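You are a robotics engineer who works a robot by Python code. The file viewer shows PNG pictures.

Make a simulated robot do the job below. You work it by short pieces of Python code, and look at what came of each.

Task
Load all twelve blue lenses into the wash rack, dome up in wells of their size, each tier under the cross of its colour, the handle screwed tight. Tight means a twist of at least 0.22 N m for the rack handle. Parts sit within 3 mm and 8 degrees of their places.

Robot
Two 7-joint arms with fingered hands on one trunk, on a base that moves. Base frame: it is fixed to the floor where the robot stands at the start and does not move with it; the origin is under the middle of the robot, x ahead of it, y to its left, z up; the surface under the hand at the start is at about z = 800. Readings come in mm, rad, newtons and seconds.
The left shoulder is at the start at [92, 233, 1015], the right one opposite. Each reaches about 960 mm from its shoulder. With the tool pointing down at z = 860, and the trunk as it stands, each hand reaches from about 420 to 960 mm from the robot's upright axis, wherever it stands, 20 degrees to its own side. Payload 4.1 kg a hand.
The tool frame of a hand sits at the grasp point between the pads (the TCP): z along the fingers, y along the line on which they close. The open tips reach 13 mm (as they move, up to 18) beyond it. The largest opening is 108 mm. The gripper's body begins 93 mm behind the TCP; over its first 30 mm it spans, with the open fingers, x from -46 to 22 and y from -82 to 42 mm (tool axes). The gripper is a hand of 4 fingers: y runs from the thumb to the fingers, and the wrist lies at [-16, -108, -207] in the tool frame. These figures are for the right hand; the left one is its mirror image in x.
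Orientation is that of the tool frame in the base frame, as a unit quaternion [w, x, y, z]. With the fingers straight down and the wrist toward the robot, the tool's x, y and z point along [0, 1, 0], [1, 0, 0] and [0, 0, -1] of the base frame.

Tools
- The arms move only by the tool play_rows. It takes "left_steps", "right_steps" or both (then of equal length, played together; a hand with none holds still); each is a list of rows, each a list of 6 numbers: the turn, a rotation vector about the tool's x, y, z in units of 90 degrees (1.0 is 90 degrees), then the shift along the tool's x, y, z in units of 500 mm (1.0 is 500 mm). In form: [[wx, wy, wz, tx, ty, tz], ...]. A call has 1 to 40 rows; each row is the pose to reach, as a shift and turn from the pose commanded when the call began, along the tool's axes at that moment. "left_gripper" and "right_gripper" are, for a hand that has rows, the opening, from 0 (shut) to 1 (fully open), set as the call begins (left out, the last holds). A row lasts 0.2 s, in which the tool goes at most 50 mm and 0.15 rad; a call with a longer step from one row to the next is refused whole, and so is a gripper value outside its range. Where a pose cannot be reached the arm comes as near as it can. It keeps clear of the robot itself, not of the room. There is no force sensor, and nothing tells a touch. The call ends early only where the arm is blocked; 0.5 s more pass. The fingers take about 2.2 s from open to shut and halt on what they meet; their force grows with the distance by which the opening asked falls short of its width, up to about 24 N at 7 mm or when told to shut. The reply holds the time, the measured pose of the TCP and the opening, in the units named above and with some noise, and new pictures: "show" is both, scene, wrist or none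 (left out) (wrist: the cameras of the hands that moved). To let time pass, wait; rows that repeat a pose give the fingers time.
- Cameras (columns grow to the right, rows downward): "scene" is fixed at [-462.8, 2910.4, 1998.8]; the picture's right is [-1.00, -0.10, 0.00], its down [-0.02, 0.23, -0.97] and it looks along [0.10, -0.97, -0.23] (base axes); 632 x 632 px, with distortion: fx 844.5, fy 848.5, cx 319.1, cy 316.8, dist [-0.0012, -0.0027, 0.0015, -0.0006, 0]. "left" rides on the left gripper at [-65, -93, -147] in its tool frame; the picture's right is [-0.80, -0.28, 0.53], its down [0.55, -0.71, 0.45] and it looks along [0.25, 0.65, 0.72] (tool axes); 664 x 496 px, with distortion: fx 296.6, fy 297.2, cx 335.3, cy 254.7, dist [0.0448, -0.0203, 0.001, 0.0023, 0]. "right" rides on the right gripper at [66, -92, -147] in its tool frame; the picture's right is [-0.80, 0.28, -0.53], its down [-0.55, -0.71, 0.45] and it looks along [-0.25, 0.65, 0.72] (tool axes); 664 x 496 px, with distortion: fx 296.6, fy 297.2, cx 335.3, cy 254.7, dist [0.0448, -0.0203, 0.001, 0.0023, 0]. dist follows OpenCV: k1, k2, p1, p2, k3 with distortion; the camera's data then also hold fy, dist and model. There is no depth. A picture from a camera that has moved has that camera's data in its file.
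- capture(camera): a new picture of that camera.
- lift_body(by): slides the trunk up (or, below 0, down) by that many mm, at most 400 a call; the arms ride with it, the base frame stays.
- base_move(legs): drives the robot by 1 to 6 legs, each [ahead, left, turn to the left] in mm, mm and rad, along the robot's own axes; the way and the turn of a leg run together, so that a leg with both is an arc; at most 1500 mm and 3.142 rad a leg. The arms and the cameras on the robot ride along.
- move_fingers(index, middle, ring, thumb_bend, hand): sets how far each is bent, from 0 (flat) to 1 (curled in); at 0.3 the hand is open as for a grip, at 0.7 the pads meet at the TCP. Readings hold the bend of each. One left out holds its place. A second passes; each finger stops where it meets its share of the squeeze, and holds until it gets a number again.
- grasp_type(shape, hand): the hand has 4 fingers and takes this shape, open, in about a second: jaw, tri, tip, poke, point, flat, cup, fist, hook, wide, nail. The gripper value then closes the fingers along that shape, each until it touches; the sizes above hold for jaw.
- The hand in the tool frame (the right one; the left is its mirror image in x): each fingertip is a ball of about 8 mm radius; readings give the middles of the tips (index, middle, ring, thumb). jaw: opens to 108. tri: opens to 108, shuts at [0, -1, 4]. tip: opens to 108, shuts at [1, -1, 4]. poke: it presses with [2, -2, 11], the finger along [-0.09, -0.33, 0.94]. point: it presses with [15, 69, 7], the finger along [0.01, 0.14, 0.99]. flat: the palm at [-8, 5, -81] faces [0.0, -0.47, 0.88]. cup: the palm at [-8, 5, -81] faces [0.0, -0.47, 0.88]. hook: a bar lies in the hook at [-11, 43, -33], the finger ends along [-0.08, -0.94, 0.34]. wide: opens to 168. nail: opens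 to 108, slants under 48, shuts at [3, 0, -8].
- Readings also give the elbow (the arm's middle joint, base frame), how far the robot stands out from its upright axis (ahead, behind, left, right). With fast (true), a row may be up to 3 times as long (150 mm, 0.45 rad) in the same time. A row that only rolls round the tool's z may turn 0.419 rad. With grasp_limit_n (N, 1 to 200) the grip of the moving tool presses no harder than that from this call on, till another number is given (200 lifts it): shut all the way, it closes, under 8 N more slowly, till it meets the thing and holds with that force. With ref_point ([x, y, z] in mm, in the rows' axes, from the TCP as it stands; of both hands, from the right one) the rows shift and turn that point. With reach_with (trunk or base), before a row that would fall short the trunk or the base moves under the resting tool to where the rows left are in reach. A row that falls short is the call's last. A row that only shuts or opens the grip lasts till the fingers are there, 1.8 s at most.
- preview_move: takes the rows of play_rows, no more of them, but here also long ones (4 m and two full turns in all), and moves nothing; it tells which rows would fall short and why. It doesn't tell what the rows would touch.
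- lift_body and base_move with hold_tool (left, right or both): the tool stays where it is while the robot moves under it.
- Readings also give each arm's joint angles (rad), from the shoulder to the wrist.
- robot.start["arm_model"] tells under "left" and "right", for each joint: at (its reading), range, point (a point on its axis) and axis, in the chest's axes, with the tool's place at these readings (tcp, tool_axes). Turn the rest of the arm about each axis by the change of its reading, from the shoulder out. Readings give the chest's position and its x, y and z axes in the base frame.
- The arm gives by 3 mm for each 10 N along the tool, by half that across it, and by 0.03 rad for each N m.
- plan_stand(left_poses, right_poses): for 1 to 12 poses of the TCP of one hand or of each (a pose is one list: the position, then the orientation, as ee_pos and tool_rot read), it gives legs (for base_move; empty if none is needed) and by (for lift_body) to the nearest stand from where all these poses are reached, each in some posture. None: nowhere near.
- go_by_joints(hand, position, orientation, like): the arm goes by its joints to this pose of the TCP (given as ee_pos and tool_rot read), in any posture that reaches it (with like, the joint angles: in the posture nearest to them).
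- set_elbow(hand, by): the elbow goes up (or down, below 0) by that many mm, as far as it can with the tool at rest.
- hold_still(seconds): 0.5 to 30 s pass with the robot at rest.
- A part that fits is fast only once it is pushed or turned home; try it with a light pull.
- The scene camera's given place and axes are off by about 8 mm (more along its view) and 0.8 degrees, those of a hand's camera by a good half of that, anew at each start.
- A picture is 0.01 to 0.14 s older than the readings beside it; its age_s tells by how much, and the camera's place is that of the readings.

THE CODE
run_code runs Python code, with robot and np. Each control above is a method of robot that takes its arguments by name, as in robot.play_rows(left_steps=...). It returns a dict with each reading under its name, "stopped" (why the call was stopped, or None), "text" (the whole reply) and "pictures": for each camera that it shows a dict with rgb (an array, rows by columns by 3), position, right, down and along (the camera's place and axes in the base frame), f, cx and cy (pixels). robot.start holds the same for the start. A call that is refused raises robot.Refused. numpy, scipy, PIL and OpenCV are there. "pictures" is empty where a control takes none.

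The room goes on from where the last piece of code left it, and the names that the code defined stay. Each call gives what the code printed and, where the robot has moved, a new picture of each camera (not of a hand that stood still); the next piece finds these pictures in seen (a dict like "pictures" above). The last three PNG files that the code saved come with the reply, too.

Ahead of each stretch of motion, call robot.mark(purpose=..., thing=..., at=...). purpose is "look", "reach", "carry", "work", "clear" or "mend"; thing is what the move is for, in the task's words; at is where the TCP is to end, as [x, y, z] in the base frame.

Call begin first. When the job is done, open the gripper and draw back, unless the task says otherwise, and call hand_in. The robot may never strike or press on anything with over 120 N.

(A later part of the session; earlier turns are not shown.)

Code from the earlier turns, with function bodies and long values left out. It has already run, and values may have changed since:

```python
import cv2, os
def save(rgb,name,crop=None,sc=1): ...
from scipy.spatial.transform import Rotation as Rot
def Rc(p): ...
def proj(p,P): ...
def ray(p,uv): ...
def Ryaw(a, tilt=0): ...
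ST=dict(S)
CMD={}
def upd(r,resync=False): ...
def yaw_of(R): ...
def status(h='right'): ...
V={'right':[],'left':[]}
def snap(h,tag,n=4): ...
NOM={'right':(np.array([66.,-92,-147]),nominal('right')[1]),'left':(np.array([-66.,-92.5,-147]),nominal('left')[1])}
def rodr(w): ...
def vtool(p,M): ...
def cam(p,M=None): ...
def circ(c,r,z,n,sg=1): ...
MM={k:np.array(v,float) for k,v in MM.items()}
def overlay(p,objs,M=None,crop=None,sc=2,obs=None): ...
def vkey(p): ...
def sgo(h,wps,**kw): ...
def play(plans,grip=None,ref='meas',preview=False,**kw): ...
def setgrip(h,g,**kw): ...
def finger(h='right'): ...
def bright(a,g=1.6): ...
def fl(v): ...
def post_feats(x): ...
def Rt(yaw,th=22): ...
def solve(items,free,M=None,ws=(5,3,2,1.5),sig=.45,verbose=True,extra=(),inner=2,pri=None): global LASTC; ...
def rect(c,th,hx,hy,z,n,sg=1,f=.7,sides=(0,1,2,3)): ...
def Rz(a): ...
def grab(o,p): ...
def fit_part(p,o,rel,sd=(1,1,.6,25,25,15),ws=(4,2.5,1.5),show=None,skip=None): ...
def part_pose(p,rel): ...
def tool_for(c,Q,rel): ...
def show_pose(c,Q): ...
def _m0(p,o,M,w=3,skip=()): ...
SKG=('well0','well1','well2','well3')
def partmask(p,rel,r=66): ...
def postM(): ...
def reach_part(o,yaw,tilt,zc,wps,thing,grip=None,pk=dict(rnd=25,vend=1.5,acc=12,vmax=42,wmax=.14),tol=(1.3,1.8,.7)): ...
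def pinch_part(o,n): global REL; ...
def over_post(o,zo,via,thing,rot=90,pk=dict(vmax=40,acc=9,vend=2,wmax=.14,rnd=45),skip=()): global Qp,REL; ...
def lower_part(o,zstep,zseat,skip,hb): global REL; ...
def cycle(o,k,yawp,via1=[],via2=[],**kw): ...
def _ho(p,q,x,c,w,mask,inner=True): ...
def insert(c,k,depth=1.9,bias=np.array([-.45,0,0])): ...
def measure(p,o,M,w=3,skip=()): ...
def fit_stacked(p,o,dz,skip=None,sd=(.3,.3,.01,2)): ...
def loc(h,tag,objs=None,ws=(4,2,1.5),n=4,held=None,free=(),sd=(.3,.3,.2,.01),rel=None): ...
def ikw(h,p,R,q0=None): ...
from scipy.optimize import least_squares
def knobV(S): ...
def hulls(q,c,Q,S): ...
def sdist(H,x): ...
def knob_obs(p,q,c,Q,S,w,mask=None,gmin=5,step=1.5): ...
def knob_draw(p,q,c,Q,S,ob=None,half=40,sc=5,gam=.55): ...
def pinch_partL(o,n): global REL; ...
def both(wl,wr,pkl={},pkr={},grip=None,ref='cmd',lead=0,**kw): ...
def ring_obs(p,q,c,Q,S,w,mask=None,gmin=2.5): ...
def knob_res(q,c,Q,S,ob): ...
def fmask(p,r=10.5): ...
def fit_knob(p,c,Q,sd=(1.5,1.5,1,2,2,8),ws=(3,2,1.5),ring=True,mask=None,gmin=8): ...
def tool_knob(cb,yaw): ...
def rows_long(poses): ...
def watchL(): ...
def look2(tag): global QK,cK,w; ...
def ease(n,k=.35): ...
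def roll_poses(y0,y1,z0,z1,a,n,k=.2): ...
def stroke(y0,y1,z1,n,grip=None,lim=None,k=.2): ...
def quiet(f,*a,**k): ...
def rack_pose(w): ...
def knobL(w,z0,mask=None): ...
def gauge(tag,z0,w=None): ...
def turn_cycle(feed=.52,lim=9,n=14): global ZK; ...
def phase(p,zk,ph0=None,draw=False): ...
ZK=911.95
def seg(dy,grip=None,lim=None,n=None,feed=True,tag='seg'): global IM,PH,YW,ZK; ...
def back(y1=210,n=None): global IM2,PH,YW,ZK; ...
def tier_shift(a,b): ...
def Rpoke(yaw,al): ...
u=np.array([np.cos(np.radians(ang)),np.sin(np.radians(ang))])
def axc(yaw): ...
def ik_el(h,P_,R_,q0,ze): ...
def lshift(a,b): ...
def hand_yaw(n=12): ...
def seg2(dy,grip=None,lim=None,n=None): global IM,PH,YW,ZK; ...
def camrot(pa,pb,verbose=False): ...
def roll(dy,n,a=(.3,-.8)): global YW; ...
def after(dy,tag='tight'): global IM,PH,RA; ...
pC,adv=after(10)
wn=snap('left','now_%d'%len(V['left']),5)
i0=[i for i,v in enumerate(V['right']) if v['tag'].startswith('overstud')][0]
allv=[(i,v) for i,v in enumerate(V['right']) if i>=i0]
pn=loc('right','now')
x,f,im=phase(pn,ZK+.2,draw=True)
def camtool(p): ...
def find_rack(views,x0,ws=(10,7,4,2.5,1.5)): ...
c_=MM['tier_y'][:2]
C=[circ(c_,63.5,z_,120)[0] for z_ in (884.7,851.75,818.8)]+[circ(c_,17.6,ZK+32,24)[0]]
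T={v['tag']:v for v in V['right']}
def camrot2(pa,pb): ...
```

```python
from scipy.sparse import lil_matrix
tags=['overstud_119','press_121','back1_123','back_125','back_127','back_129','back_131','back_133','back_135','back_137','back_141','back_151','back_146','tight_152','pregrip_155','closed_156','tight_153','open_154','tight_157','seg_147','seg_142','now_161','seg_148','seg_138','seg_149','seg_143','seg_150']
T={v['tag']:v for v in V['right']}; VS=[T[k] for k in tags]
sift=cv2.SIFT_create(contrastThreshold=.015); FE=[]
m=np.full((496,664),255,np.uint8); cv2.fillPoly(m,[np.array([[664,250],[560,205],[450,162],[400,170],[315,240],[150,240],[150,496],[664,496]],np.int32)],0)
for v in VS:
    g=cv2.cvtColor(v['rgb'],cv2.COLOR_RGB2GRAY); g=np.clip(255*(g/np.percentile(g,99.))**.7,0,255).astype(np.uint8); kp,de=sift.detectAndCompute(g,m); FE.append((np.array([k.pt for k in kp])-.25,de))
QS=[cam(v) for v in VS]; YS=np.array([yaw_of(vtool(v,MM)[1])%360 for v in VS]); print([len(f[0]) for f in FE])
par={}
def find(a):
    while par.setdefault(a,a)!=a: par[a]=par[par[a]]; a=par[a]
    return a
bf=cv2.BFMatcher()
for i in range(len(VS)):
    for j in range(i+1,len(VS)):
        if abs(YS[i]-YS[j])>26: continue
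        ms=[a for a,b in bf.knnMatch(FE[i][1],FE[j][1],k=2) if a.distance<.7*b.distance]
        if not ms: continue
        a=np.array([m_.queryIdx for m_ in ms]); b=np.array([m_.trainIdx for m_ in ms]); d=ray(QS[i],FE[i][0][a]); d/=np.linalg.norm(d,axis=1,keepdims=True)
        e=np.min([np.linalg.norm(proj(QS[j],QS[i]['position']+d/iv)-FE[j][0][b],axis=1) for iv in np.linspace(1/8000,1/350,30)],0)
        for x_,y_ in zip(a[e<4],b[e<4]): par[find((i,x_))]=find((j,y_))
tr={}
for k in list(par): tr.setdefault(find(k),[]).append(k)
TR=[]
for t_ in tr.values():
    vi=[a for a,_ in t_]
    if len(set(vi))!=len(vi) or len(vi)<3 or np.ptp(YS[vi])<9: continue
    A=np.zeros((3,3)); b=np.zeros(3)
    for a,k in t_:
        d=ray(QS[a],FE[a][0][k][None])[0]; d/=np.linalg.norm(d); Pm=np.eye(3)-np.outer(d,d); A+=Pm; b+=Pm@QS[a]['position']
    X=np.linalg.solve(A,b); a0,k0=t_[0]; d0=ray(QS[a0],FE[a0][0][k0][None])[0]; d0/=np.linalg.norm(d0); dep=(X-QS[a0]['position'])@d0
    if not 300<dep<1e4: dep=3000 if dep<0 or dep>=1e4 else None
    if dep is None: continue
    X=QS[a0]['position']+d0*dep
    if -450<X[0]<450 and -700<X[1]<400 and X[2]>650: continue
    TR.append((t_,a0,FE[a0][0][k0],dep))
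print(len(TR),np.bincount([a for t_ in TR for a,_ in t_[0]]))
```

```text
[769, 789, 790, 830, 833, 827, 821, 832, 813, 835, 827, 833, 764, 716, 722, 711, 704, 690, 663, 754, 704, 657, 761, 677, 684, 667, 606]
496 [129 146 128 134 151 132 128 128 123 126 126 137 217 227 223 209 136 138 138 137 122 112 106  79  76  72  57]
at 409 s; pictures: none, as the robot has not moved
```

```python
nv=len(VS); npnt=len(TR); oi=np.array([a for t_ in TR for a,_ in t_[0]]); oj=np.array([j for j,t_ in enumerate(TR) for _ in t_[0]]); ouv=np.array([FE[a][0][k] for t_ in TR for a,k in t_[0]])
O0=np.array([QS[t_[1]]['position'] for t_ in TR]); D0=np.array([ray(QS[t_[1]],t_[2][None])[0] for t_ in TR]); D0/=np.linalg.norm(D0,axis=1,keepdims=True)
E1=np.cross(D0,[0,0,1.]); E1/=np.linalg.norm(E1,axis=1,keepdims=True); E2=np.cross(D0,E1); T0=[vtool(v,MM)[0] for v in VS]
keep=np.ones(len(oi),bool)
def resid(x):
    xv=x[:6*nv].reshape(nv,6); xp=x[6*nv:].reshape(-1,3); P=O0+(D0+E1*xp[:,:1]*1e-3+E2*xp[:,1:2]*1e-3)*(1e5/np.maximum(xp[:,2:],.5)); r=np.zeros((len(oi),2))
    for i in range(nv):
        Rr=rodr(np.radians(xv[i,3:])); q=dict(QS[i]); q['position']=T0[i]+Rr@(QS[i]['position']-T0[i])+xv[i,:3]
        for k in ('right','down','along'): q[k]=Rr@QS[i][k]
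        mm=oi==i; r[mm]=proj(q,P[oj[mm]])-ouv[mm]
    r=np.clip(r,-50,50)*keep[:,None]/.25
    return np.r_[r.ravel(),(xv/np.array([.7,.7,.6,.15,.15,.15])).ravel()]
S=lil_matrix((2*len(oi)+6*nv,6*nv+3*npnt),dtype=int)
for k,(a,j) in enumerate(zip(oi,oj)): S[2*k:2*k+2,6*a:6*a+6]=1; S[2*k:2*k+2,6*nv+3*j:6*nv+3*j+3]=1
for k in range(6*nv): S[2*len(oi)+k,k]=1
import scipy.sparse as sp, scipy.sparse.linalg as spl
from scipy.optimize._numdiff import approx_derivative,group_columns
Sc=S.tocsc(); grp=group_columns(Sc); x=np.r_[np.zeros(6*nv),np.c_[np.zeros((npnt,2)),[1e5/t_[3] for t_ in TR]].ravel()]
for it in range(12):
    r=resid(x); J=approx_derivative(resid,x,method='2-point',abs_step=1e-4,sparsity=(Sc,grp)); e=np.linalg.norm(r[:2*len(oi)].reshape(-1,2),axis=1); c_=max(1.2,8/(it+1)**1.3)
    wgt=np.r_[np.repeat(1/(1+(e/c_)**2),2),np.ones(6*nv)]; Hh=(J.T@sp.diags(wgt)@J+1e-4*sp.eye(len(x))).tocsc(); x=x-spl.spsolve(Hh,J.T@(wgt*r))
print('med px %.2f'%(np.median(e)*.25)); xv=x[:6*nv].reshape(nv,6)
cmdy={'back_146':195,'tight_152':190,'pregrip_155':191.41,'closed_156':191.41,'tight_157':179.41,'seg_147':175,'seg_142':172.5,'seg_148':155,'seg_138':140,'seg_149':140,'seg_143':135,'seg_150':125}
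for k,yv,d in zip(tags,YS,xv): c_=cmdy.get(k,210 if yv>200 else np.nan); print('%-13s cmd %.2f read-cmd %.2f true-cmd %.2f'%(k,c_,yv-c_,yv+d[5]-c_),np.round(d,2))
```

```text
med px 0.21
overstud_119  cmd 210.00 read-cmd -0.00 true-cmd -0.02 [-0.11  0.25  0.36 -0.04  0.03 -0.01]
press_121     cmd 210.00 read-cmd -0.00 true-cmd -0.05 [-0.05  0.   -0.23 -0.04  0.06 -0.05]
back1_123     cmd 210.00 read-cmd -0.23 true-cmd -0.18 [ 0.    0.19 -0.23 -0.03  0.02  0.05]
back_125      cmd 210.00 read-cmd -0.11 true-cmd -0.11 [ 0.15  0.3   0.06 -0.01  0.    0.  ]
back_127      cmd 210.00 read-cmd -0.08 true-cmd -0.09 [-0.09  0.06 -0.27  0.01  0.08 -0.01]
back_129      cmd 210.00 read-cmd 0.20 true-cmd 0.18 [ 0.11 -0.28  0.12  0.02  0.02 -0.03]
back_131      cmd 210.00 read-cmd 0.17 true-cmd 0.22 [ 0.1  -0.49 -0.02  0.07 -0.03  0.06]
back_133      cmd 210.00 read-cmd 0.28 true-cmd 0.02 [-0.17  0.05  0.1  -0.09  0.05 -0.26]
back_135      cmd 210.00 read-cmd 0.14 true-cmd 0.11 [ 0.06 -0.21  0.06 -0.06  0.04 -0.02]
back_137      cmd 210.00 read-cmd 0.28 true-cmd 0.27 [ 0.01  0.15 -0.21  0.02 -0.03 -0.01]
back_141      cmd 210.00 read-cmd 0.21 true-cmd 0.23 [-0.12 -0.17  0.1   0.02 -0.03  0.02]
back_151      cmd 210.00 read-cmd -0.03 true-cmd -0.07 [ 1.25 -0.03  0.    0.05  0.03 -0.04]
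back_146      cmd 195.00 read-cmd -0.08 true-cmd -0.14 [-0.26  0.66 -0.19 -0.15 -0.02 -0.06]
tight_152     cmd 190.00 read-cmd 0.18 true-cmd 0.23 [-0.22  0.28  0.   -0.03  0.05  0.05]
pregrip_155   cmd 191.41 read-cmd -0.10 true-cmd -0.11 [ 0.53 -0.99  0.02 -0.05 -0.03 -0.01]
closed_156    cmd 191.41 read-cmd -0.16 true-cmd -0.12 [ 0.58 -0.66  0.41 -0.04 -0.02  0.04]
tight_153     cmd nan read-cmd nan true-cmd nan [ 0.53 -0.89 -0.31 -0.1  -0.05 -0.03]
open_154      cmd nan read-cmd nan true-cmd nan [-0.52 -0.16  0.15 -0.08  0.03 -0.01]
tight_157     cmd 179.41 read-cmd 0.29 true-cmd 0.31 [-0.51  0.18 -0.04 -0.02 -0.01  0.02]
seg_147       cmd 175.00 read-cmd 0.27 true-cmd 0.35 [-0.41  0.61 -0.39  0.05  0.04  0.07]
seg_142       cmd 172.50 read-cmd 0.34 true-cmd 0.32 [ 0.05  0.3  -0.4   0.09  0.01 -0.02]
now_161       cmd nan read-cmd nan true-cmd nan [-0.72  0.73  0.2   0.04 -0.01 -0.01]
seg_148       cmd 155.00 read-cmd 0.51 true-cmd 0.61 [-0.09 -0.02  0.44  0.08 -0.1   0.1 ]
seg_138       cmd 140.00 read-cmd 0.12 true-cmd 0.19 [-0.19 -0.27 -0.04  0.11  0.01  0.07]
seg_149       cmd 140.00 read-cmd 0.18 true-cmd 0.19 [ 0.2   0.2  -0.04  0.1   0.05  0.01]
seg_143       cmd 135.00 read-cmd 0.26 true-cmd 0.23 [-0.48  0.07  0.26  0.1  -0.14 -0.03]
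seg_150       cmd 125.00 read-cmd 0.28 true-cmd 0.39 [ 0.35  0.14  0.1  -0.01 -0.07  0.11]
at 409 s; pictures: none, as the robot has not moved
```

```python
AX=MM['tier_y'][:2].copy(); MM['cros_y'][:2]=AX
for th0 in (-3,-7,-11,-15):
    MM['cros_y']=np.r_[AX,th0,97.9]; mu=MM['cros_y'].copy(); ob=solve([(pn,'cros_y',('sq',))],['cros_y'],ws=(4,2,1.5),verbose=0,pri={'cros_y':(mu,(.7,.7,5,.05))}); print(th0,np.round(MM['cros_y'],2),LASTC[1:])
x,f,im=phase(pn,ZK+.2,draw=True); print(np.round(x,2),f)
MM['cros_y']=np.r_[AX,-7,97.9]; rr,_=rack_pose(pn); print(rr)
save(np.hstack([cv2.resize(im,(720,720)),bright(overlay(pn,['cros_y'],crop=(180,260,360,440),sc=4),1.2)]),'a.png')
```

```text
-3 [ 428.78 -308.92   -6.88   97.91] (22, np.float64(0.31050381058097065))
-7 [ 428.78 -308.93   -6.89   97.91] (22, np.float64(0.30907828444383406))
-11 [ 428.8  -308.91   -6.88   97.91] (22, np.float64(0.31627902124564206))
-15 [ 428.41 -309.31  -15.     97.9 ] (1, np.float64(0.0))
[ 428.68 -308.96   15.4 ] -15.866110565761629
[ 428.7937816  -308.91718387   -6.90039712   97.90534606]
at 409 s; pictures: a.png
```

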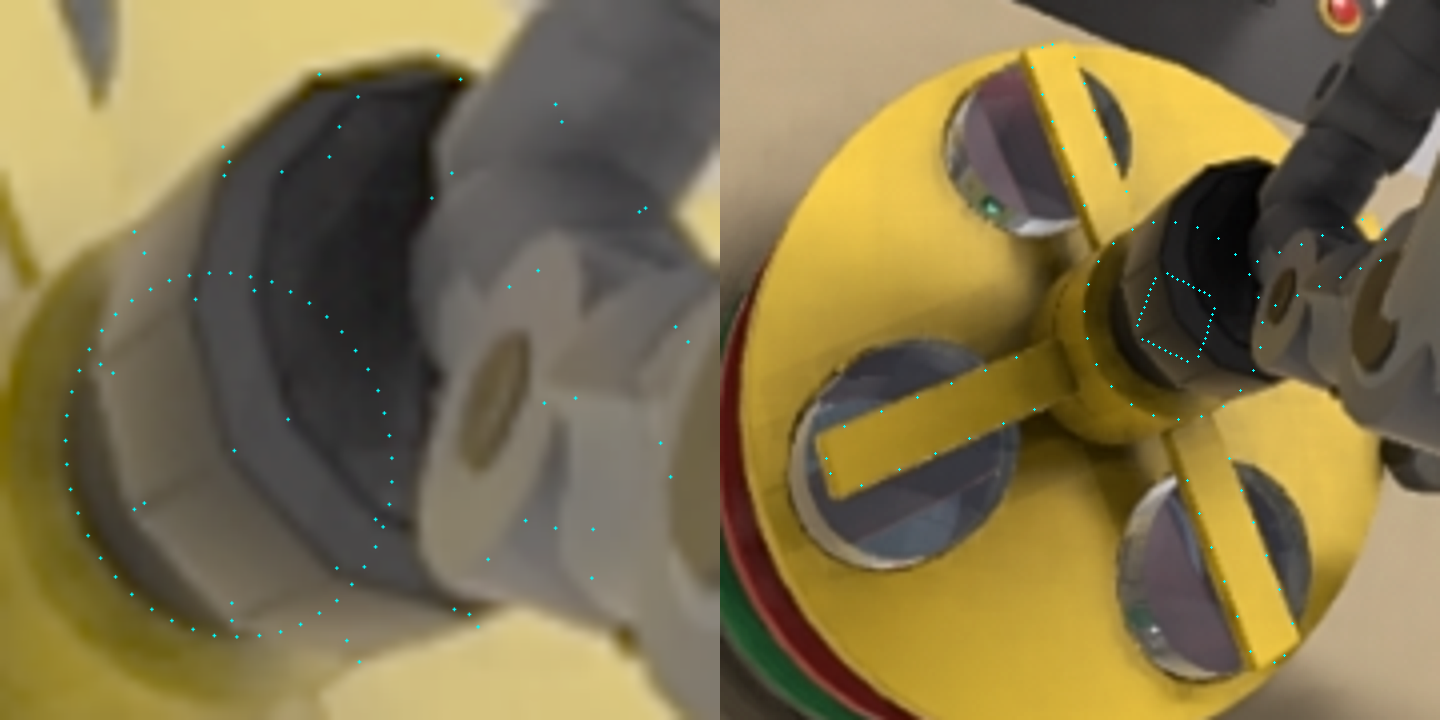

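```python
tl,Rl=camtool(wn); CMD['left']=(tl,Rl); CMD['right']=camtool(pn)
robot.mark(purpose='clear',thing='wash rack: take the steadying finger away',at=fl(tl+np.r_[u*70,55]))
sgo('left',[(tl+np.r_[u*14,10],Rl),(tl+np.r_[u*70,55],Rl)],ref='cmd',pk=dict(vmax=25,acc=8,vend=2,rnd=10)); status('left'); print(ST['left_elbow'])
robot.mark(purpose='mend',thing='rack handle: grip it anew after the fingers slid off',at=fl([*AX,936.]))
upd(robot.grasp_type(shape='tri',hand='right')); finger()
def loc_rack(tag):
    """view of the right camera from its readings; the rack is fitted in it"""
    global AX
    p=snap('right',tag+'_%d'%len(V['right']),5); MM[vkey(p)]=np.zeros(6); quiet(find_rack,[p],MM['tier_y'],ws=(5,3,1.5)); AX=MM['tier_y'][:2].copy(); MM['cros_y'][:2]=AX
    rr,n=rack_pose(p); x,f,im=phase(p,ZK+.2,draw=True); t,R=vtool(p,MM)
    print(tag,'tool',np.round(t,1),'yaw %.2f'%(yaw_of(R)%360),'| tier',np.round(AX,1),'cross',np.round(rr[:3],2),n,'| knob',np.round(x,2),'%.1f'%f,'rel %.1f'%((x[2]-rr[2])%30),'in hand',np.round(R.T@(np.r_[x[:2],935.5]-t),1)); return p,x,rr,im
p,xk,rr,im=loc_rack('open'); w=watchL()
save(np.hstack([im,bright(cv2.resize(w['rgb'][220:490,280:550],(576,576),interpolation=cv2.INTER_CUBIC),1.2)]),'a.png')
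```

```text
left t 411.2 pos [ 436.6 -170.6  947.6] yaw -98.8 z-axis [-0.118 -0.733 -0.67 ] meas-cmd [1.6 0.5 2.1] [-0.     0.002  0.002] grip 0.0 q [ 0.8   0.81 -0.66  1.95  2.28 -0.8  -0.99]
[265.1, 308.3, 963.3]
tips [[7.7, 56.3, 5.0], [-9.7, 54.0, 4.4], [-26.7, -8.3, -60.7], [-6.9, -56.4, 2.9]] w 100.6 bend [0.33, 0.36, 0.96, 0.31]
open tool [ 426.2 -305.6  951.1] yaw 169.63 | tier [ 425.9 -308.4] cross [ 425.97 -308.25   -6.89] 23 | knob [ 426.03 -308.27   16.25] -15.9 rel 23.1 in hand [ 2.6 -0.3 15.6]
at 412 s; pictures: scene, right, left, a.png
```

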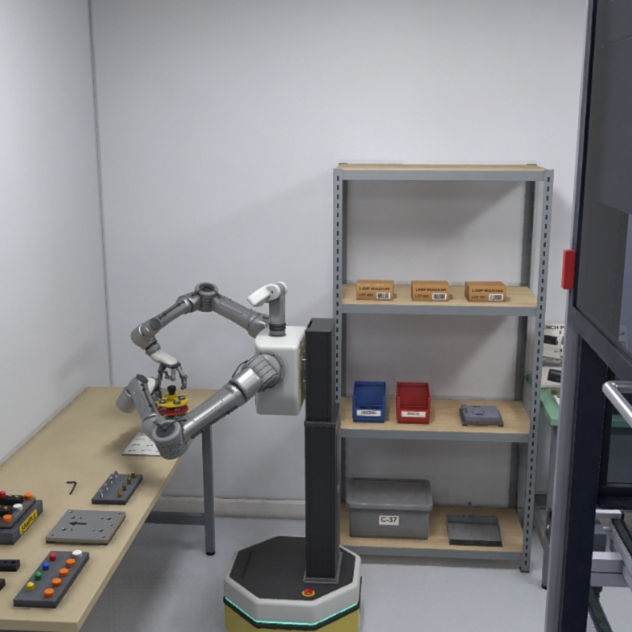

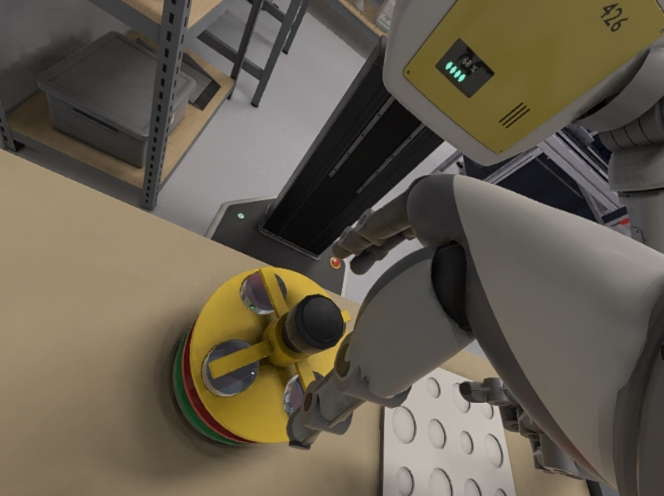

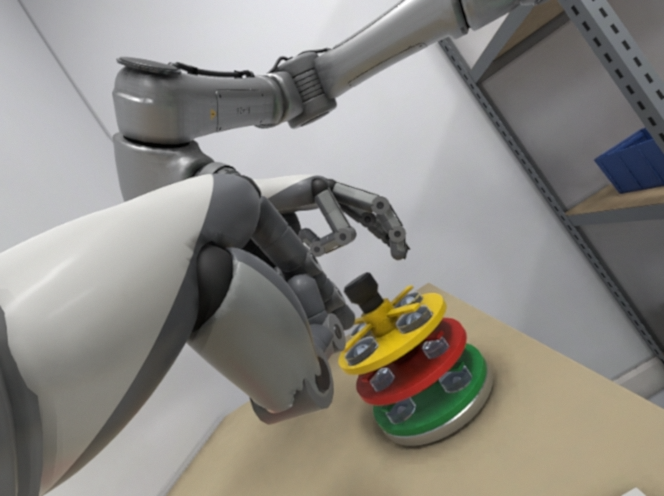

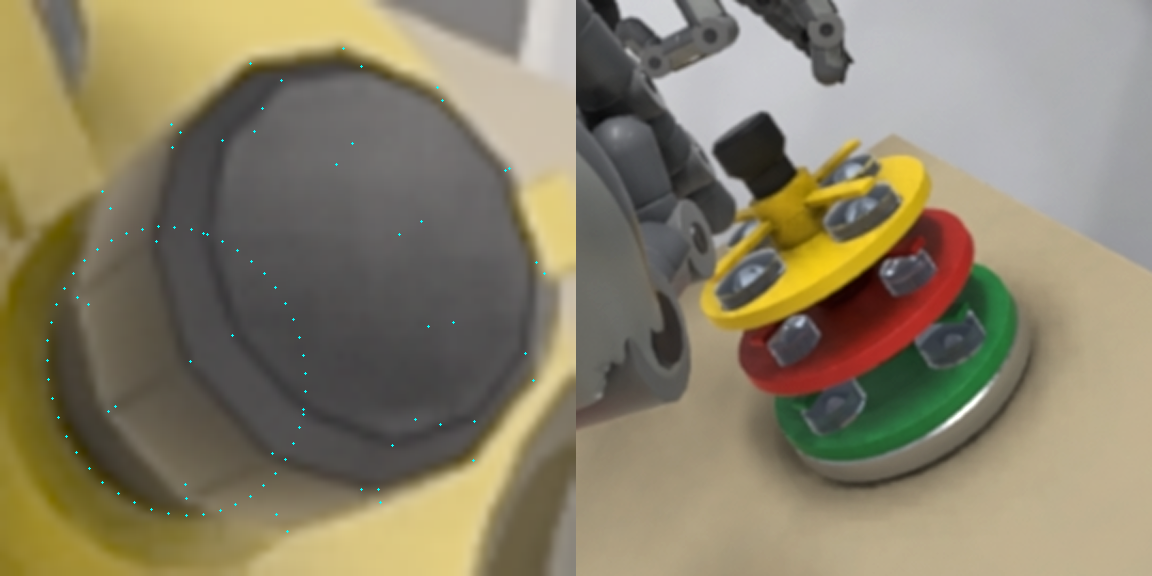

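```python
t,R=vtool(p,MM); YW=181.2; Rg=Ryaw(YW); AT=np.array([-.5,-1.2,0]); tg=np.r_[xk[:2],936.5]-Rg@AT
sgo('right',[(tg+[0,0,9],Rg),(tg,Rg)],ref='vis',grip=.47,pk=dict(vmax=6,acc=3,vend=1,wmax=.07,rnd=5,n=7)); finger()
p0,xk,rr,im=loc_rack('pregrip'); t,R=vtool(p0,MM); e=R.T@(np.r_[xk[:2],936.5]-t)-AT; print('err',np.round(e,2))
if abs(e[0])>.8 or abs(e[1])>1.5 or abs(e[2])>1.5:
    play({'right':[(t+R@e,R)]},ref='vis'); p0,xk,rr,im=loc_rack('pregrip'); t,R=vtool(p0,MM); print('err',np.round(R.T@(np.r_[xk[:2],936.5]-t)-AT,2))
robot.mark(purpose='work',thing='rack handle: check that it is tight',at=fl(t))
setgrip('right',0,grasp_limit_n=22); finger()
p1,xk1,rr1,im=loc_rack('closed'); camrot(p0,p1); save(im,'a.png')
```

```text
tips [[9.2, 32.9, 4.8], [-10.3, 33.2, 4.1], [-26.8, -7.2, -58.7], [-3.3, -32.6, 2.6]] w 50.6 bend [0.51, 0.52, 0.95, 0.51]
pregrip tool [ 424.3 -307.3  937.9] yaw 181.02 | tier [ 425.6 -307.7] cross [ 425.22 -307.54   -7.09] 15 | knob [ 425.4  -307.35   15.92] -13.7 rel 23.0 in hand [ 0.1 -1.1  2.4]
err [0.59 0.09 1.37]
tips [[8.4, 20.3, 4.7], [-10.2, 20.0, 3.2], [-27.3, -7.2, -61.6], [-1.0, -23.8, 2.1]] w 32.0 bend [0.61, 0.61, 0.96, 0.56]
closed tool [ 423.9 -307.2  938. ] yaw 181.01 | tier [ 425.7 -307.7] cross [ 425.43 -307.49   -7.04] 15 | knob [ 425.72 -307.37   14.94] -7.5 rel 22.0 in hand [ 0.2 -1.8  2.6]
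   hand shift [-0.39 -0.08  0.53] turn deg [ 0.017 -0.023 -0.008] +-0.004 rack turn 0.09 n 223 36 med 0.07
at 415 s; pictures: scene, right, a.png
```

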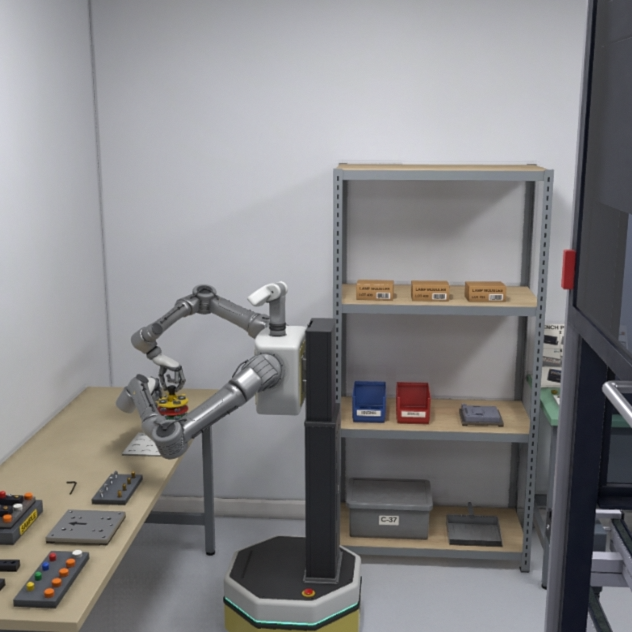

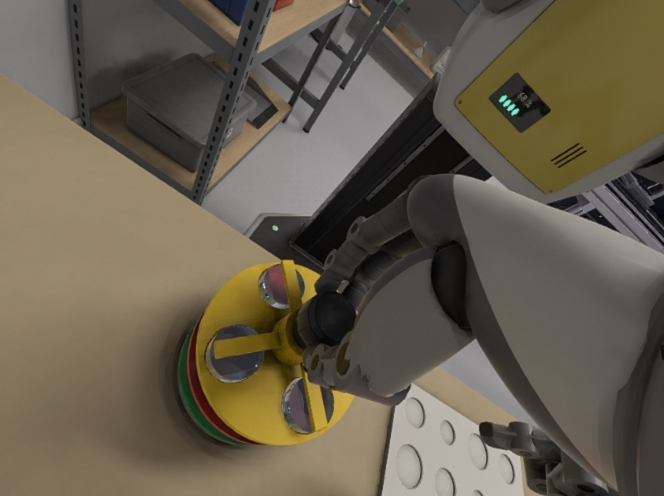

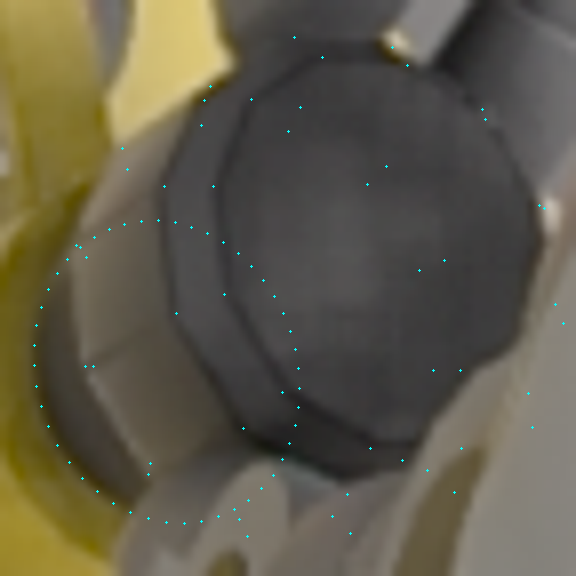

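```python
y_ref=yaw_of(vtool(p1,MM)[1])%360
r=roll(9,3,a=(.2,-1.6)); finger()
p2,xk2,rr2,im=loc_rack('twist'); y2=yaw_of(vtool(p2,MM)[1])%360; print('wrist lag %.2f deg -> %.2f N m'%(y2-(y_ref-9),np.radians(y2-(y_ref-9))/.03)); save(im,'a.png')
```

```text
tips [[10.3, 15.7, 3.3], [-9.2, 17.8, 3.6], [-26.9, -5.6, -69.8], [-0.5, -20.3, 2.1]] w 22.8 bend [0.64, 0.63, 1.0, 0.59]
twist tool [ 425.2 -306.5  938.5] yaw 172.36 | tier [ 425.7 -307.9] cross [ 425.66 -307.47   -8.06] 19 | knob [ 425.56 -307.6    15.21] -7.6 rel 23.3 in hand [ 1.  -0.5  3. ]
wrist lag 0.35 deg -> 0.21 N m
at 417 s; pictures: scene, right, a.png
```

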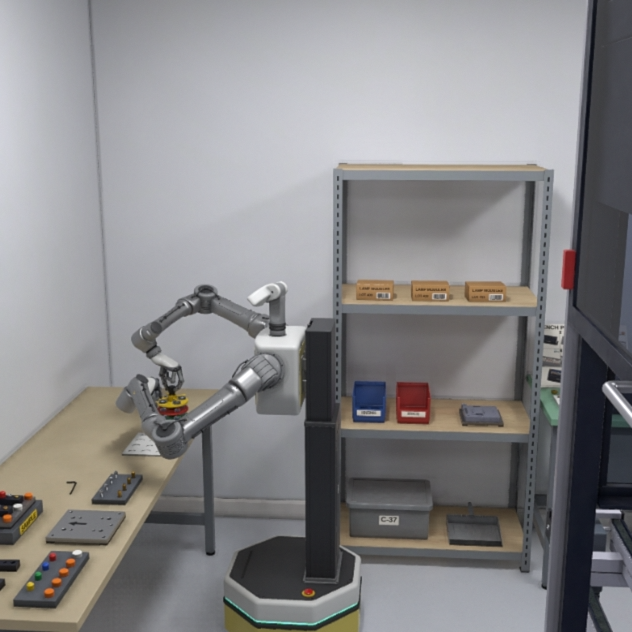

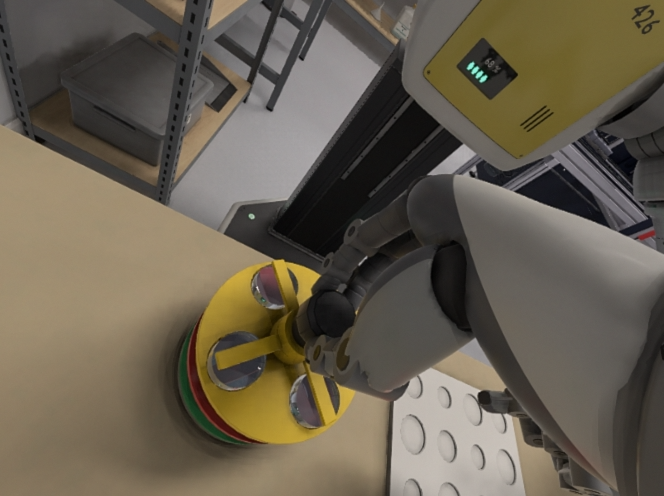

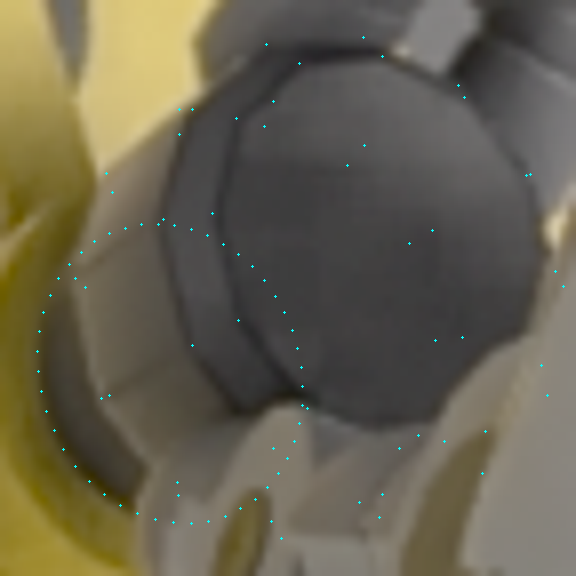

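```python
pc,Rc_=CMD['right']; a=np.array([.5,-1.2,0]); c0=pc+Rc_@a
r=play({'right':[(c0-Rz(-3*s)@Rc_@a-[0,0,1.0*s],Rz(-3*s)@Rc_) for s in (.5,1.)]},ref='cmd'); finger()
p3,xk3,rr3,im=loc_rack('twist'); y3=yaw_of(vtool(p3,MM)[1])%360; print('wrist lag %.2f deg -> %.2f N m'%(y3-(y_ref-12),np.radians(y3-(y_ref-12))/.03)); save(im,'a.png')
```

```text
tips [[10.7, 15.0, 4.1], [-10.1, 16.2, 4.7], [-27.7, -5.0, -71.1], [-0.8, -21.7, 2.7]] w 20.8 bend [0.64, 0.64, 1.0, 0.59]
twist tool [ 424.9 -307.1  938.6] yaw 169.69 | tier [ 426.  -308.4] cross [ 425.65 -307.96   -7.82] 19 | knob [ 425.57 -307.96   15.04] -7.7 rel 22.9 in hand [ 0.7 -0.8  3.1]
wrist lag 0.68 deg -> 0.40 N m
at 417 s; pictures: scene, a.png
```

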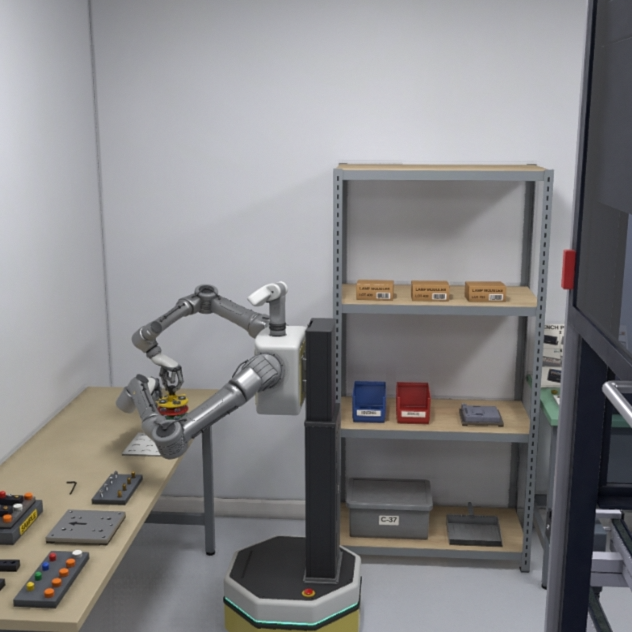

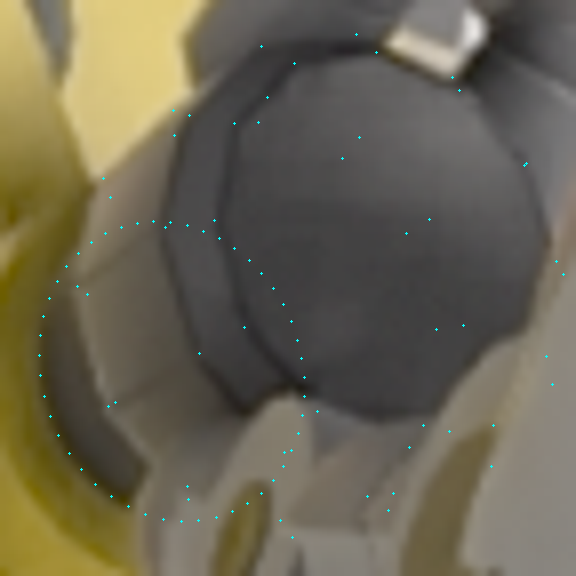

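```python
robot.mark(purpose='clear',thing='rack handle',at=fl([480,-470,1010]))
setgrip('right',.5); finger()
p4,xk4,rr4,im=loc_rack('released'); x=camrot(p3,p4); print('spring-back %.2f deg -> %.2f N m'%(-x[5],np.radians(-x[5])/.03), 'readings: %.2f'%(y3-yaw_of(vtool(p4,MM)[1])%360))
save(im,'a.png')
```

```text
tips [[9.2, 34.6, 3.6], [-9.2, 35.1, 4.1], [-27.2, -7.2, -59.9], [-3.0, -35.4, 2.9]] w 54.2 bend [0.5, 0.5, 0.95, 0.5]
released tool [ 425.1 -308.6  936.4] yaw 169.59 | tier [ 426.  -309.2] cross [ 426.4  -308.82   -8.18] 20 | knob [ 426.   -308.73   15.16] -15.1 rel 23.3 in hand [-0.  -0.9  0.9]
   hand shift [ 0.01 -0.7  -1.9 ] turn deg [-0.002 -0.049 -0.201] +-0.005 rack turn -0.15 n 226 35 med 0.20
spring-back 0.20 deg -> 0.12 N m readings: 0.10
at 419 s; pictures: scene, right, a.png
```

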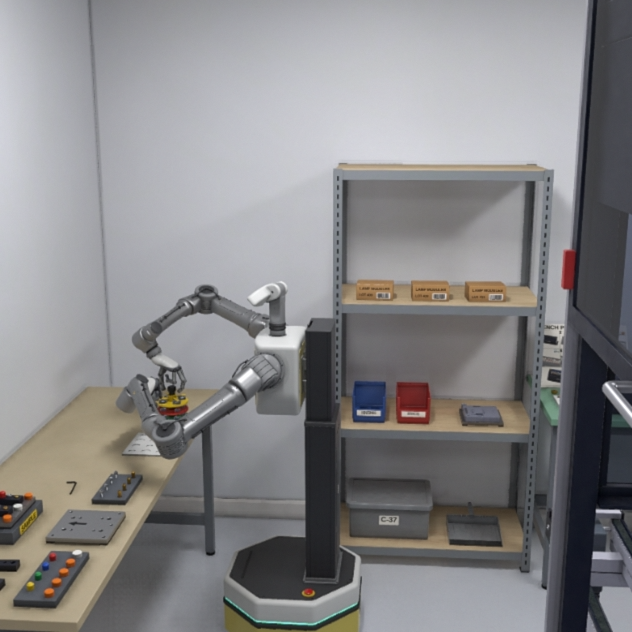

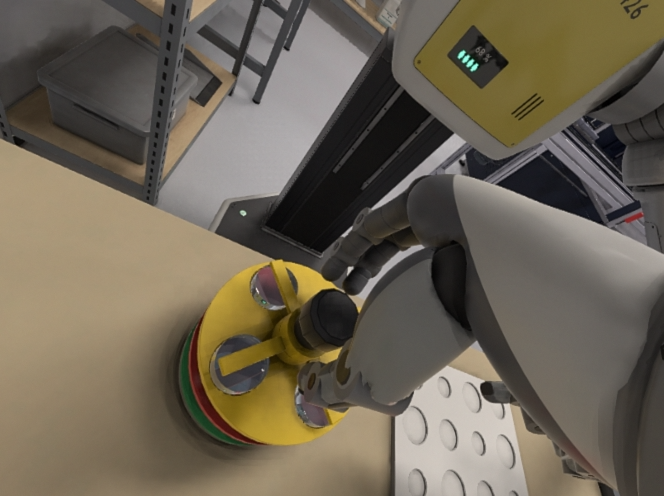

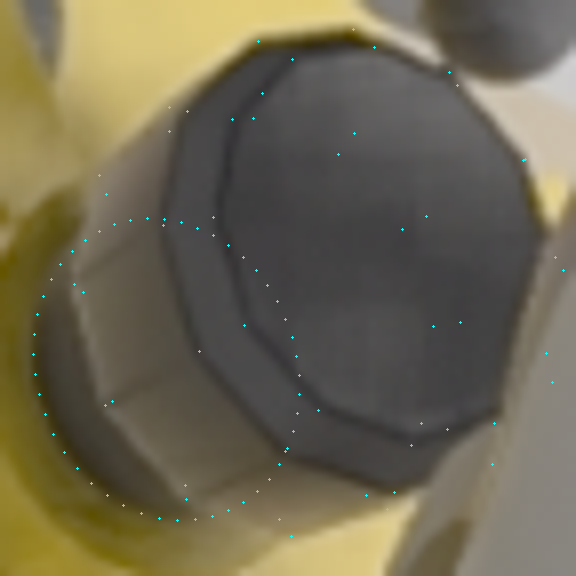

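```python
pc,Rc_=CMD['right']; t,R=vtool(p4,MM)
robot.mark(purpose='work',thing='rack handle: tighten it',at=fl(t-[0,0,1.4]))
P1=pc+R@[.3,.2,1.4]
play({'right':[(P1,Rc_)]*10},{'right':0},ref='cmd',grasp_limit_n=22); finger()
pR,xR,rR,im=loc_rack('squeezed'); yR=yaw_of(vtool(pR,MM)[1])%360; zR=vtool(pR,MM)[0][2]; TW=0; print('cmd yaw %.2f'%(yaw_of(CMD['right'][1])%360))
def twist(dy,n=2,dz=0.,a=(.2,-1.)):
    global TW,IM
    pc,Rc_=CMD['right']; a=np.r_[a,0]; c0=pc+Rc_@a
    r=play({'right':[(c0-Rz(-dy*s)@Rc_@a-[0,0,dz*s],Rz(-dy*s)@Rc_) for s in np.arange(1,n+1)/n]},ref='cmd'); TW+=dy; finger()
    p,xk,rr,IM=loc_rack('twist'); t,R=vtool(p,MM); lag=yaw_of(R)%360-(yR-TW)
    print('>> hand %.0f deg: wrist lag %.2f deg = %.2f N m | handle %.1f rack %.1f | hand up %.1f'%(TW,lag,np.radians(lag)/.03,(xR[2]-xk[2]+5)%30-5,rR[2]-rr[2],t[2]-zR)); return p,lag,t[2]-zR
pT,lag,up=twist(4); save(np.hstack([im,IM]),'a.png')
```

```text
tips [[9.7, 18.6, 2.9], [-8.5, 20.5, 4.6], [-26.9, -4.4, -70.0], [-0.4, -24.5, 2.5]] w 27.1 bend [0.61, 0.61, 1.0, 0.58]
squeezed tool [ 425.1 -308.   934.9] yaw 169.57 | tier [ 425.9 -308. ] cross [ 426.08 -307.56   -8.06] 22 | knob [ 425.95 -307.59   14.55] -8.9 rel 22.6 in hand [-0.5 -0.8 -0.6]
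cmd yaw 169.15
tips [[9.8, 17.0, 4.1], [-10.2, 18.5, 3.3], [-26.4, -4.0, -70.3], [-1.0, -19.6, 2.8]] w 21.5 bend [0.64, 0.63, 1.0, 0.6]
twist tool [ 425.1 -307.8  935.8] yaw 165.48 | tier [ 425.8 -308. ] cross [ 425.69 -307.45  -10.26] 22 | knob [ 425.37 -307.67   13.56] -7.3 rel 23.8 in hand [-0.2 -0.2  0.3]
>> hand 4 deg: wrist lag -0.09 deg = -0.06 N m | handle 1.0 rack 2.2 | hand up 0.8
at 423 s; pictures: scene, right, a.png
```

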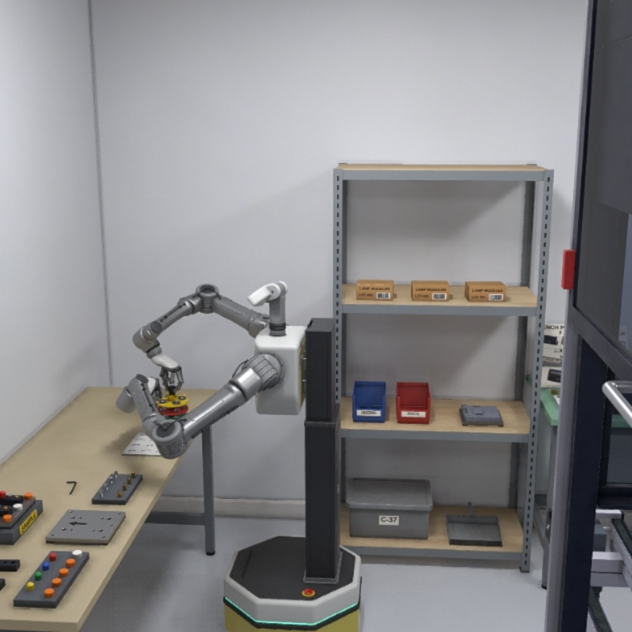

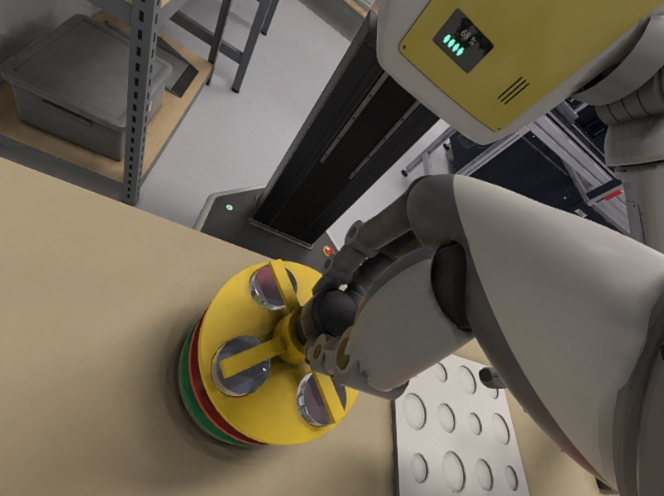

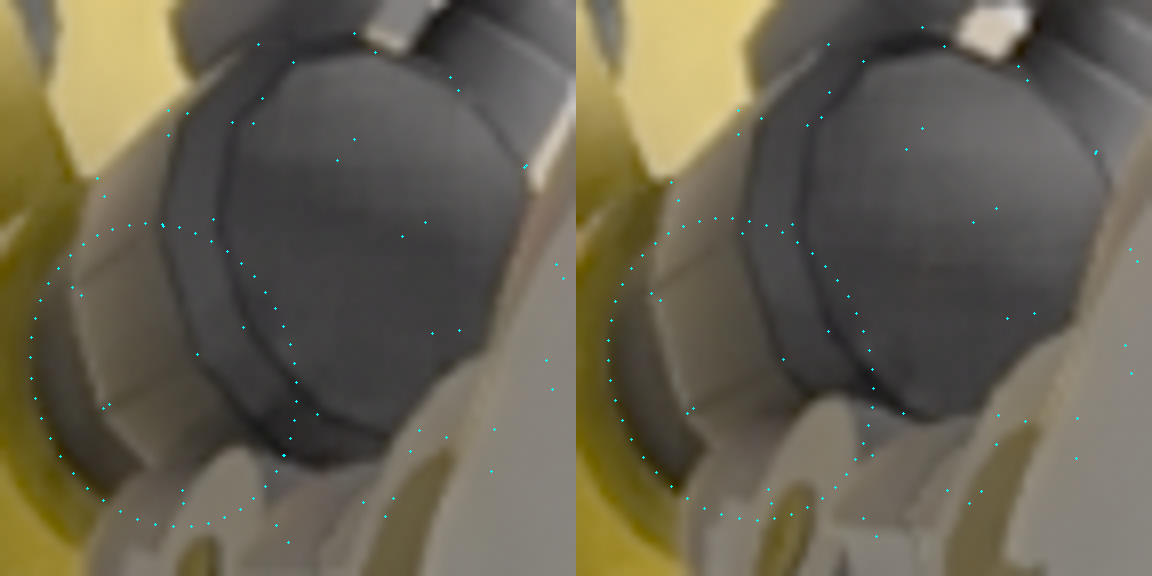

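```python
def lsh(a,b):
    out=[]
    for nm,(u0,v0,u1,v1) in dict(green1=(436,364,474,394),green2=(384,397,418,425),red=(420,336,450,359),yellow=(394,306,434,333),base=(400,420,470,450),room=(560,150,650,260)).items():
        A=a['rgb'][v0:v1,u0:u1].astype(np.float32).mean(2); W=np.eye(2,3,dtype=np.float32); W[:,2]=[u0,v0]
        try: _,W=cv2.findTransformECC(A,b['rgb'].astype(np.float32).mean(2),W,cv2.MOTION_TRANSLATION,(3,60,1e-5),None,1); out.append((nm,[round(float(v),2) for v in W[:,2]-[u0,v0]]))
        except Exception as e: out.append((nm,None))
    return out
w1=watchL(); print(lsh(w,w1))
pc,Rc_=CMD['right']; z0_=vtool(pT,MM)[0][2]; print('cmd z',pc[2],'z',z0_)
robot.mark(purpose='work',thing='rack handle: check it with a light pull',at=fl(pc+[0,0,5]))
play({'right':[(pc+[0,0,d],Rc_) for d in (1.7,3.4,5.)]},ref='cmd'); finger()
pP,xP,rP,im=loc_rack('pull'); w2=watchL(); print('hand rose %.2f of 5'%(vtool(pP,MM)[0][2]-z0_)); camrot(pT,pP); print(lsh(w1,w2))
save(np.hstack([im]+[bright(cv2.resize(v['rgb'][230:470,330:510],(432,576),interpolation=cv2.INTER_CUBIC),1.2) for v in (w1,w2)]),'a.png')
```

```text
[('green1', [-1.13, 2.17]), ('green2', [-1.42, 0.05]), ('red', [-1.25, 2.11]), ('yellow', [-1.44, 2.12]), ('base', [0.36, 0.25]), ('room', [-0.04, 0.07])]
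cmd z 936.9339844963996 z 935.7571605381293
tips [[9.9, 16.9, 4.7], [-10.2, 18.0, 4.2], [-26.4, -4.0, -70.3], [-1.0, -19.6, 2.8]] w 20.9 bend [0.63, 0.63, 1.0, 0.6]
pull tool [ 424.7 -307.3  936.6] yaw 165.45 | tier [ 425.  -307.5] cross [ 425.29 -307.08  -10.87] 22 | knob [ 424.71 -307.35   13.27] -7.1 rel 24.1 in hand [ 0.1 -0.   1.1]
hand rose 0.85 of 5
   hand shift [ 0.43 -0.11  1.37] turn deg [ 0.061  0.117 -0.044] +-0.005 rack turn -0.27 n 222 37 med 0.17
[('green1', [0.45, -0.17]), ('green2', [0.3, -0.44]), ('red', [0.47, -0.27]), ('yellow', [0.48, -0.35]), ('base', [0.73, -0.4]), ('room', [0.18, -0.14])]
at 424 s; pictures: scene, a.png
```

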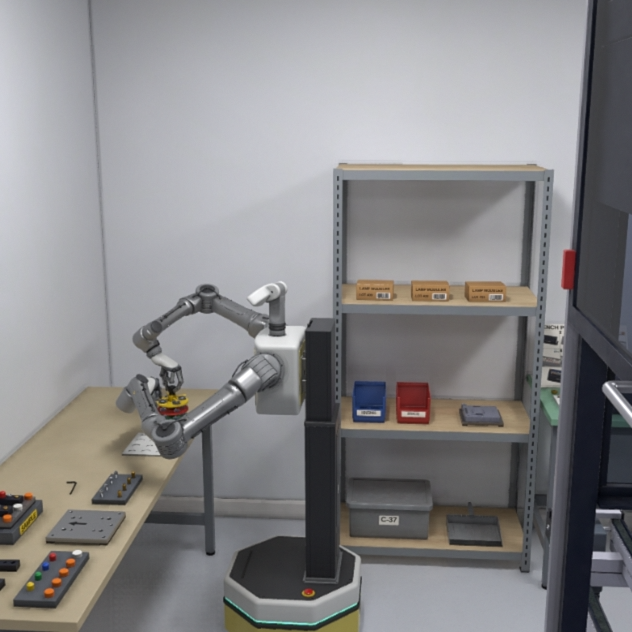

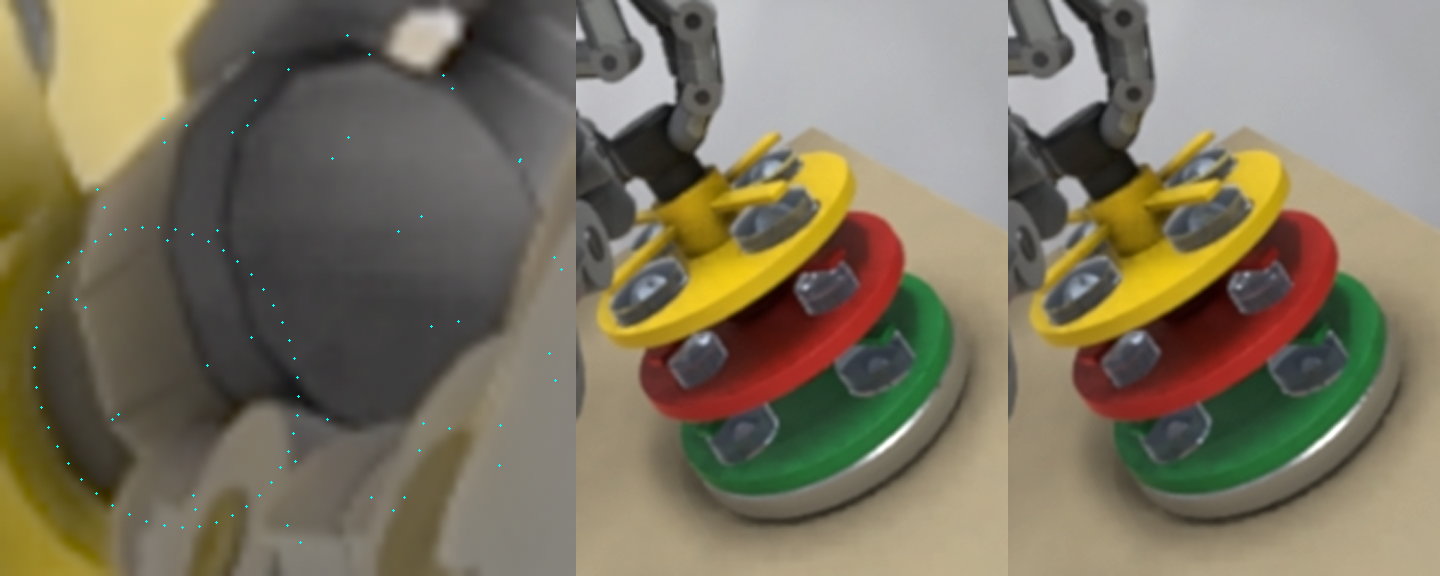

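```python
pc,Rc_=CMD['right']; z1_=vtool(pP,MM)[0][2]
play({'right':[(pc+[0,0,d],Rc_) for d in (1.4,2.8,4.)]},ref='cmd'); finger()
pQ,xQ,rQ,im=loc_rack('pull'); w3=watchL(); print('hand rose %.2f of 4'%(vtool(pQ,MM)[0][2]-z1_)); camrot(pP,pQ); print(lsh(w2,w3))
save(np.hstack([im]+[bright(cv2.resize(v['rgb'][230:470,330:510],(432,576),interpolation=cv2.INTER_CUBIC),1.2) for v in (w2,w3)]),'a.png')
```

```text
tips [[9.9, 16.9, 4.7], [-10.2, 18.0, 4.2], [-26.4, -4.0, -70.3], [-1.0, -19.6, 2.8]] w 20.1 bend [0.63, 0.63, 1.0, 0.6]
pull tool [ 425.4 -308.6  937.7] yaw 165.40 | tier [ 425.7 -308.9] cross [ 425.77 -308.45  -10.58] 22 | knob [ 425.05 -308.7    13.62] -7.3 rel 24.2 in hand [0.2 0.3 2.2]
hand rose 1.08 of 4
   hand shift [ 0.15 -0.01  1.2 ] turn deg [0.108 0.018 0.029] +-0.005 rack turn 0.20 n 235 37 med 0.13
[('green1', [-0.29, -0.13]), ('green2', [-0.37, -0.21]), ('red', [-0.16, -0.21]), ('yellow', [-0.18, -0.16]), ('base', [-0.45, -0.12]), ('room', [0.05, 0.01])]
at 425 s; pictures: scene, a.png
```

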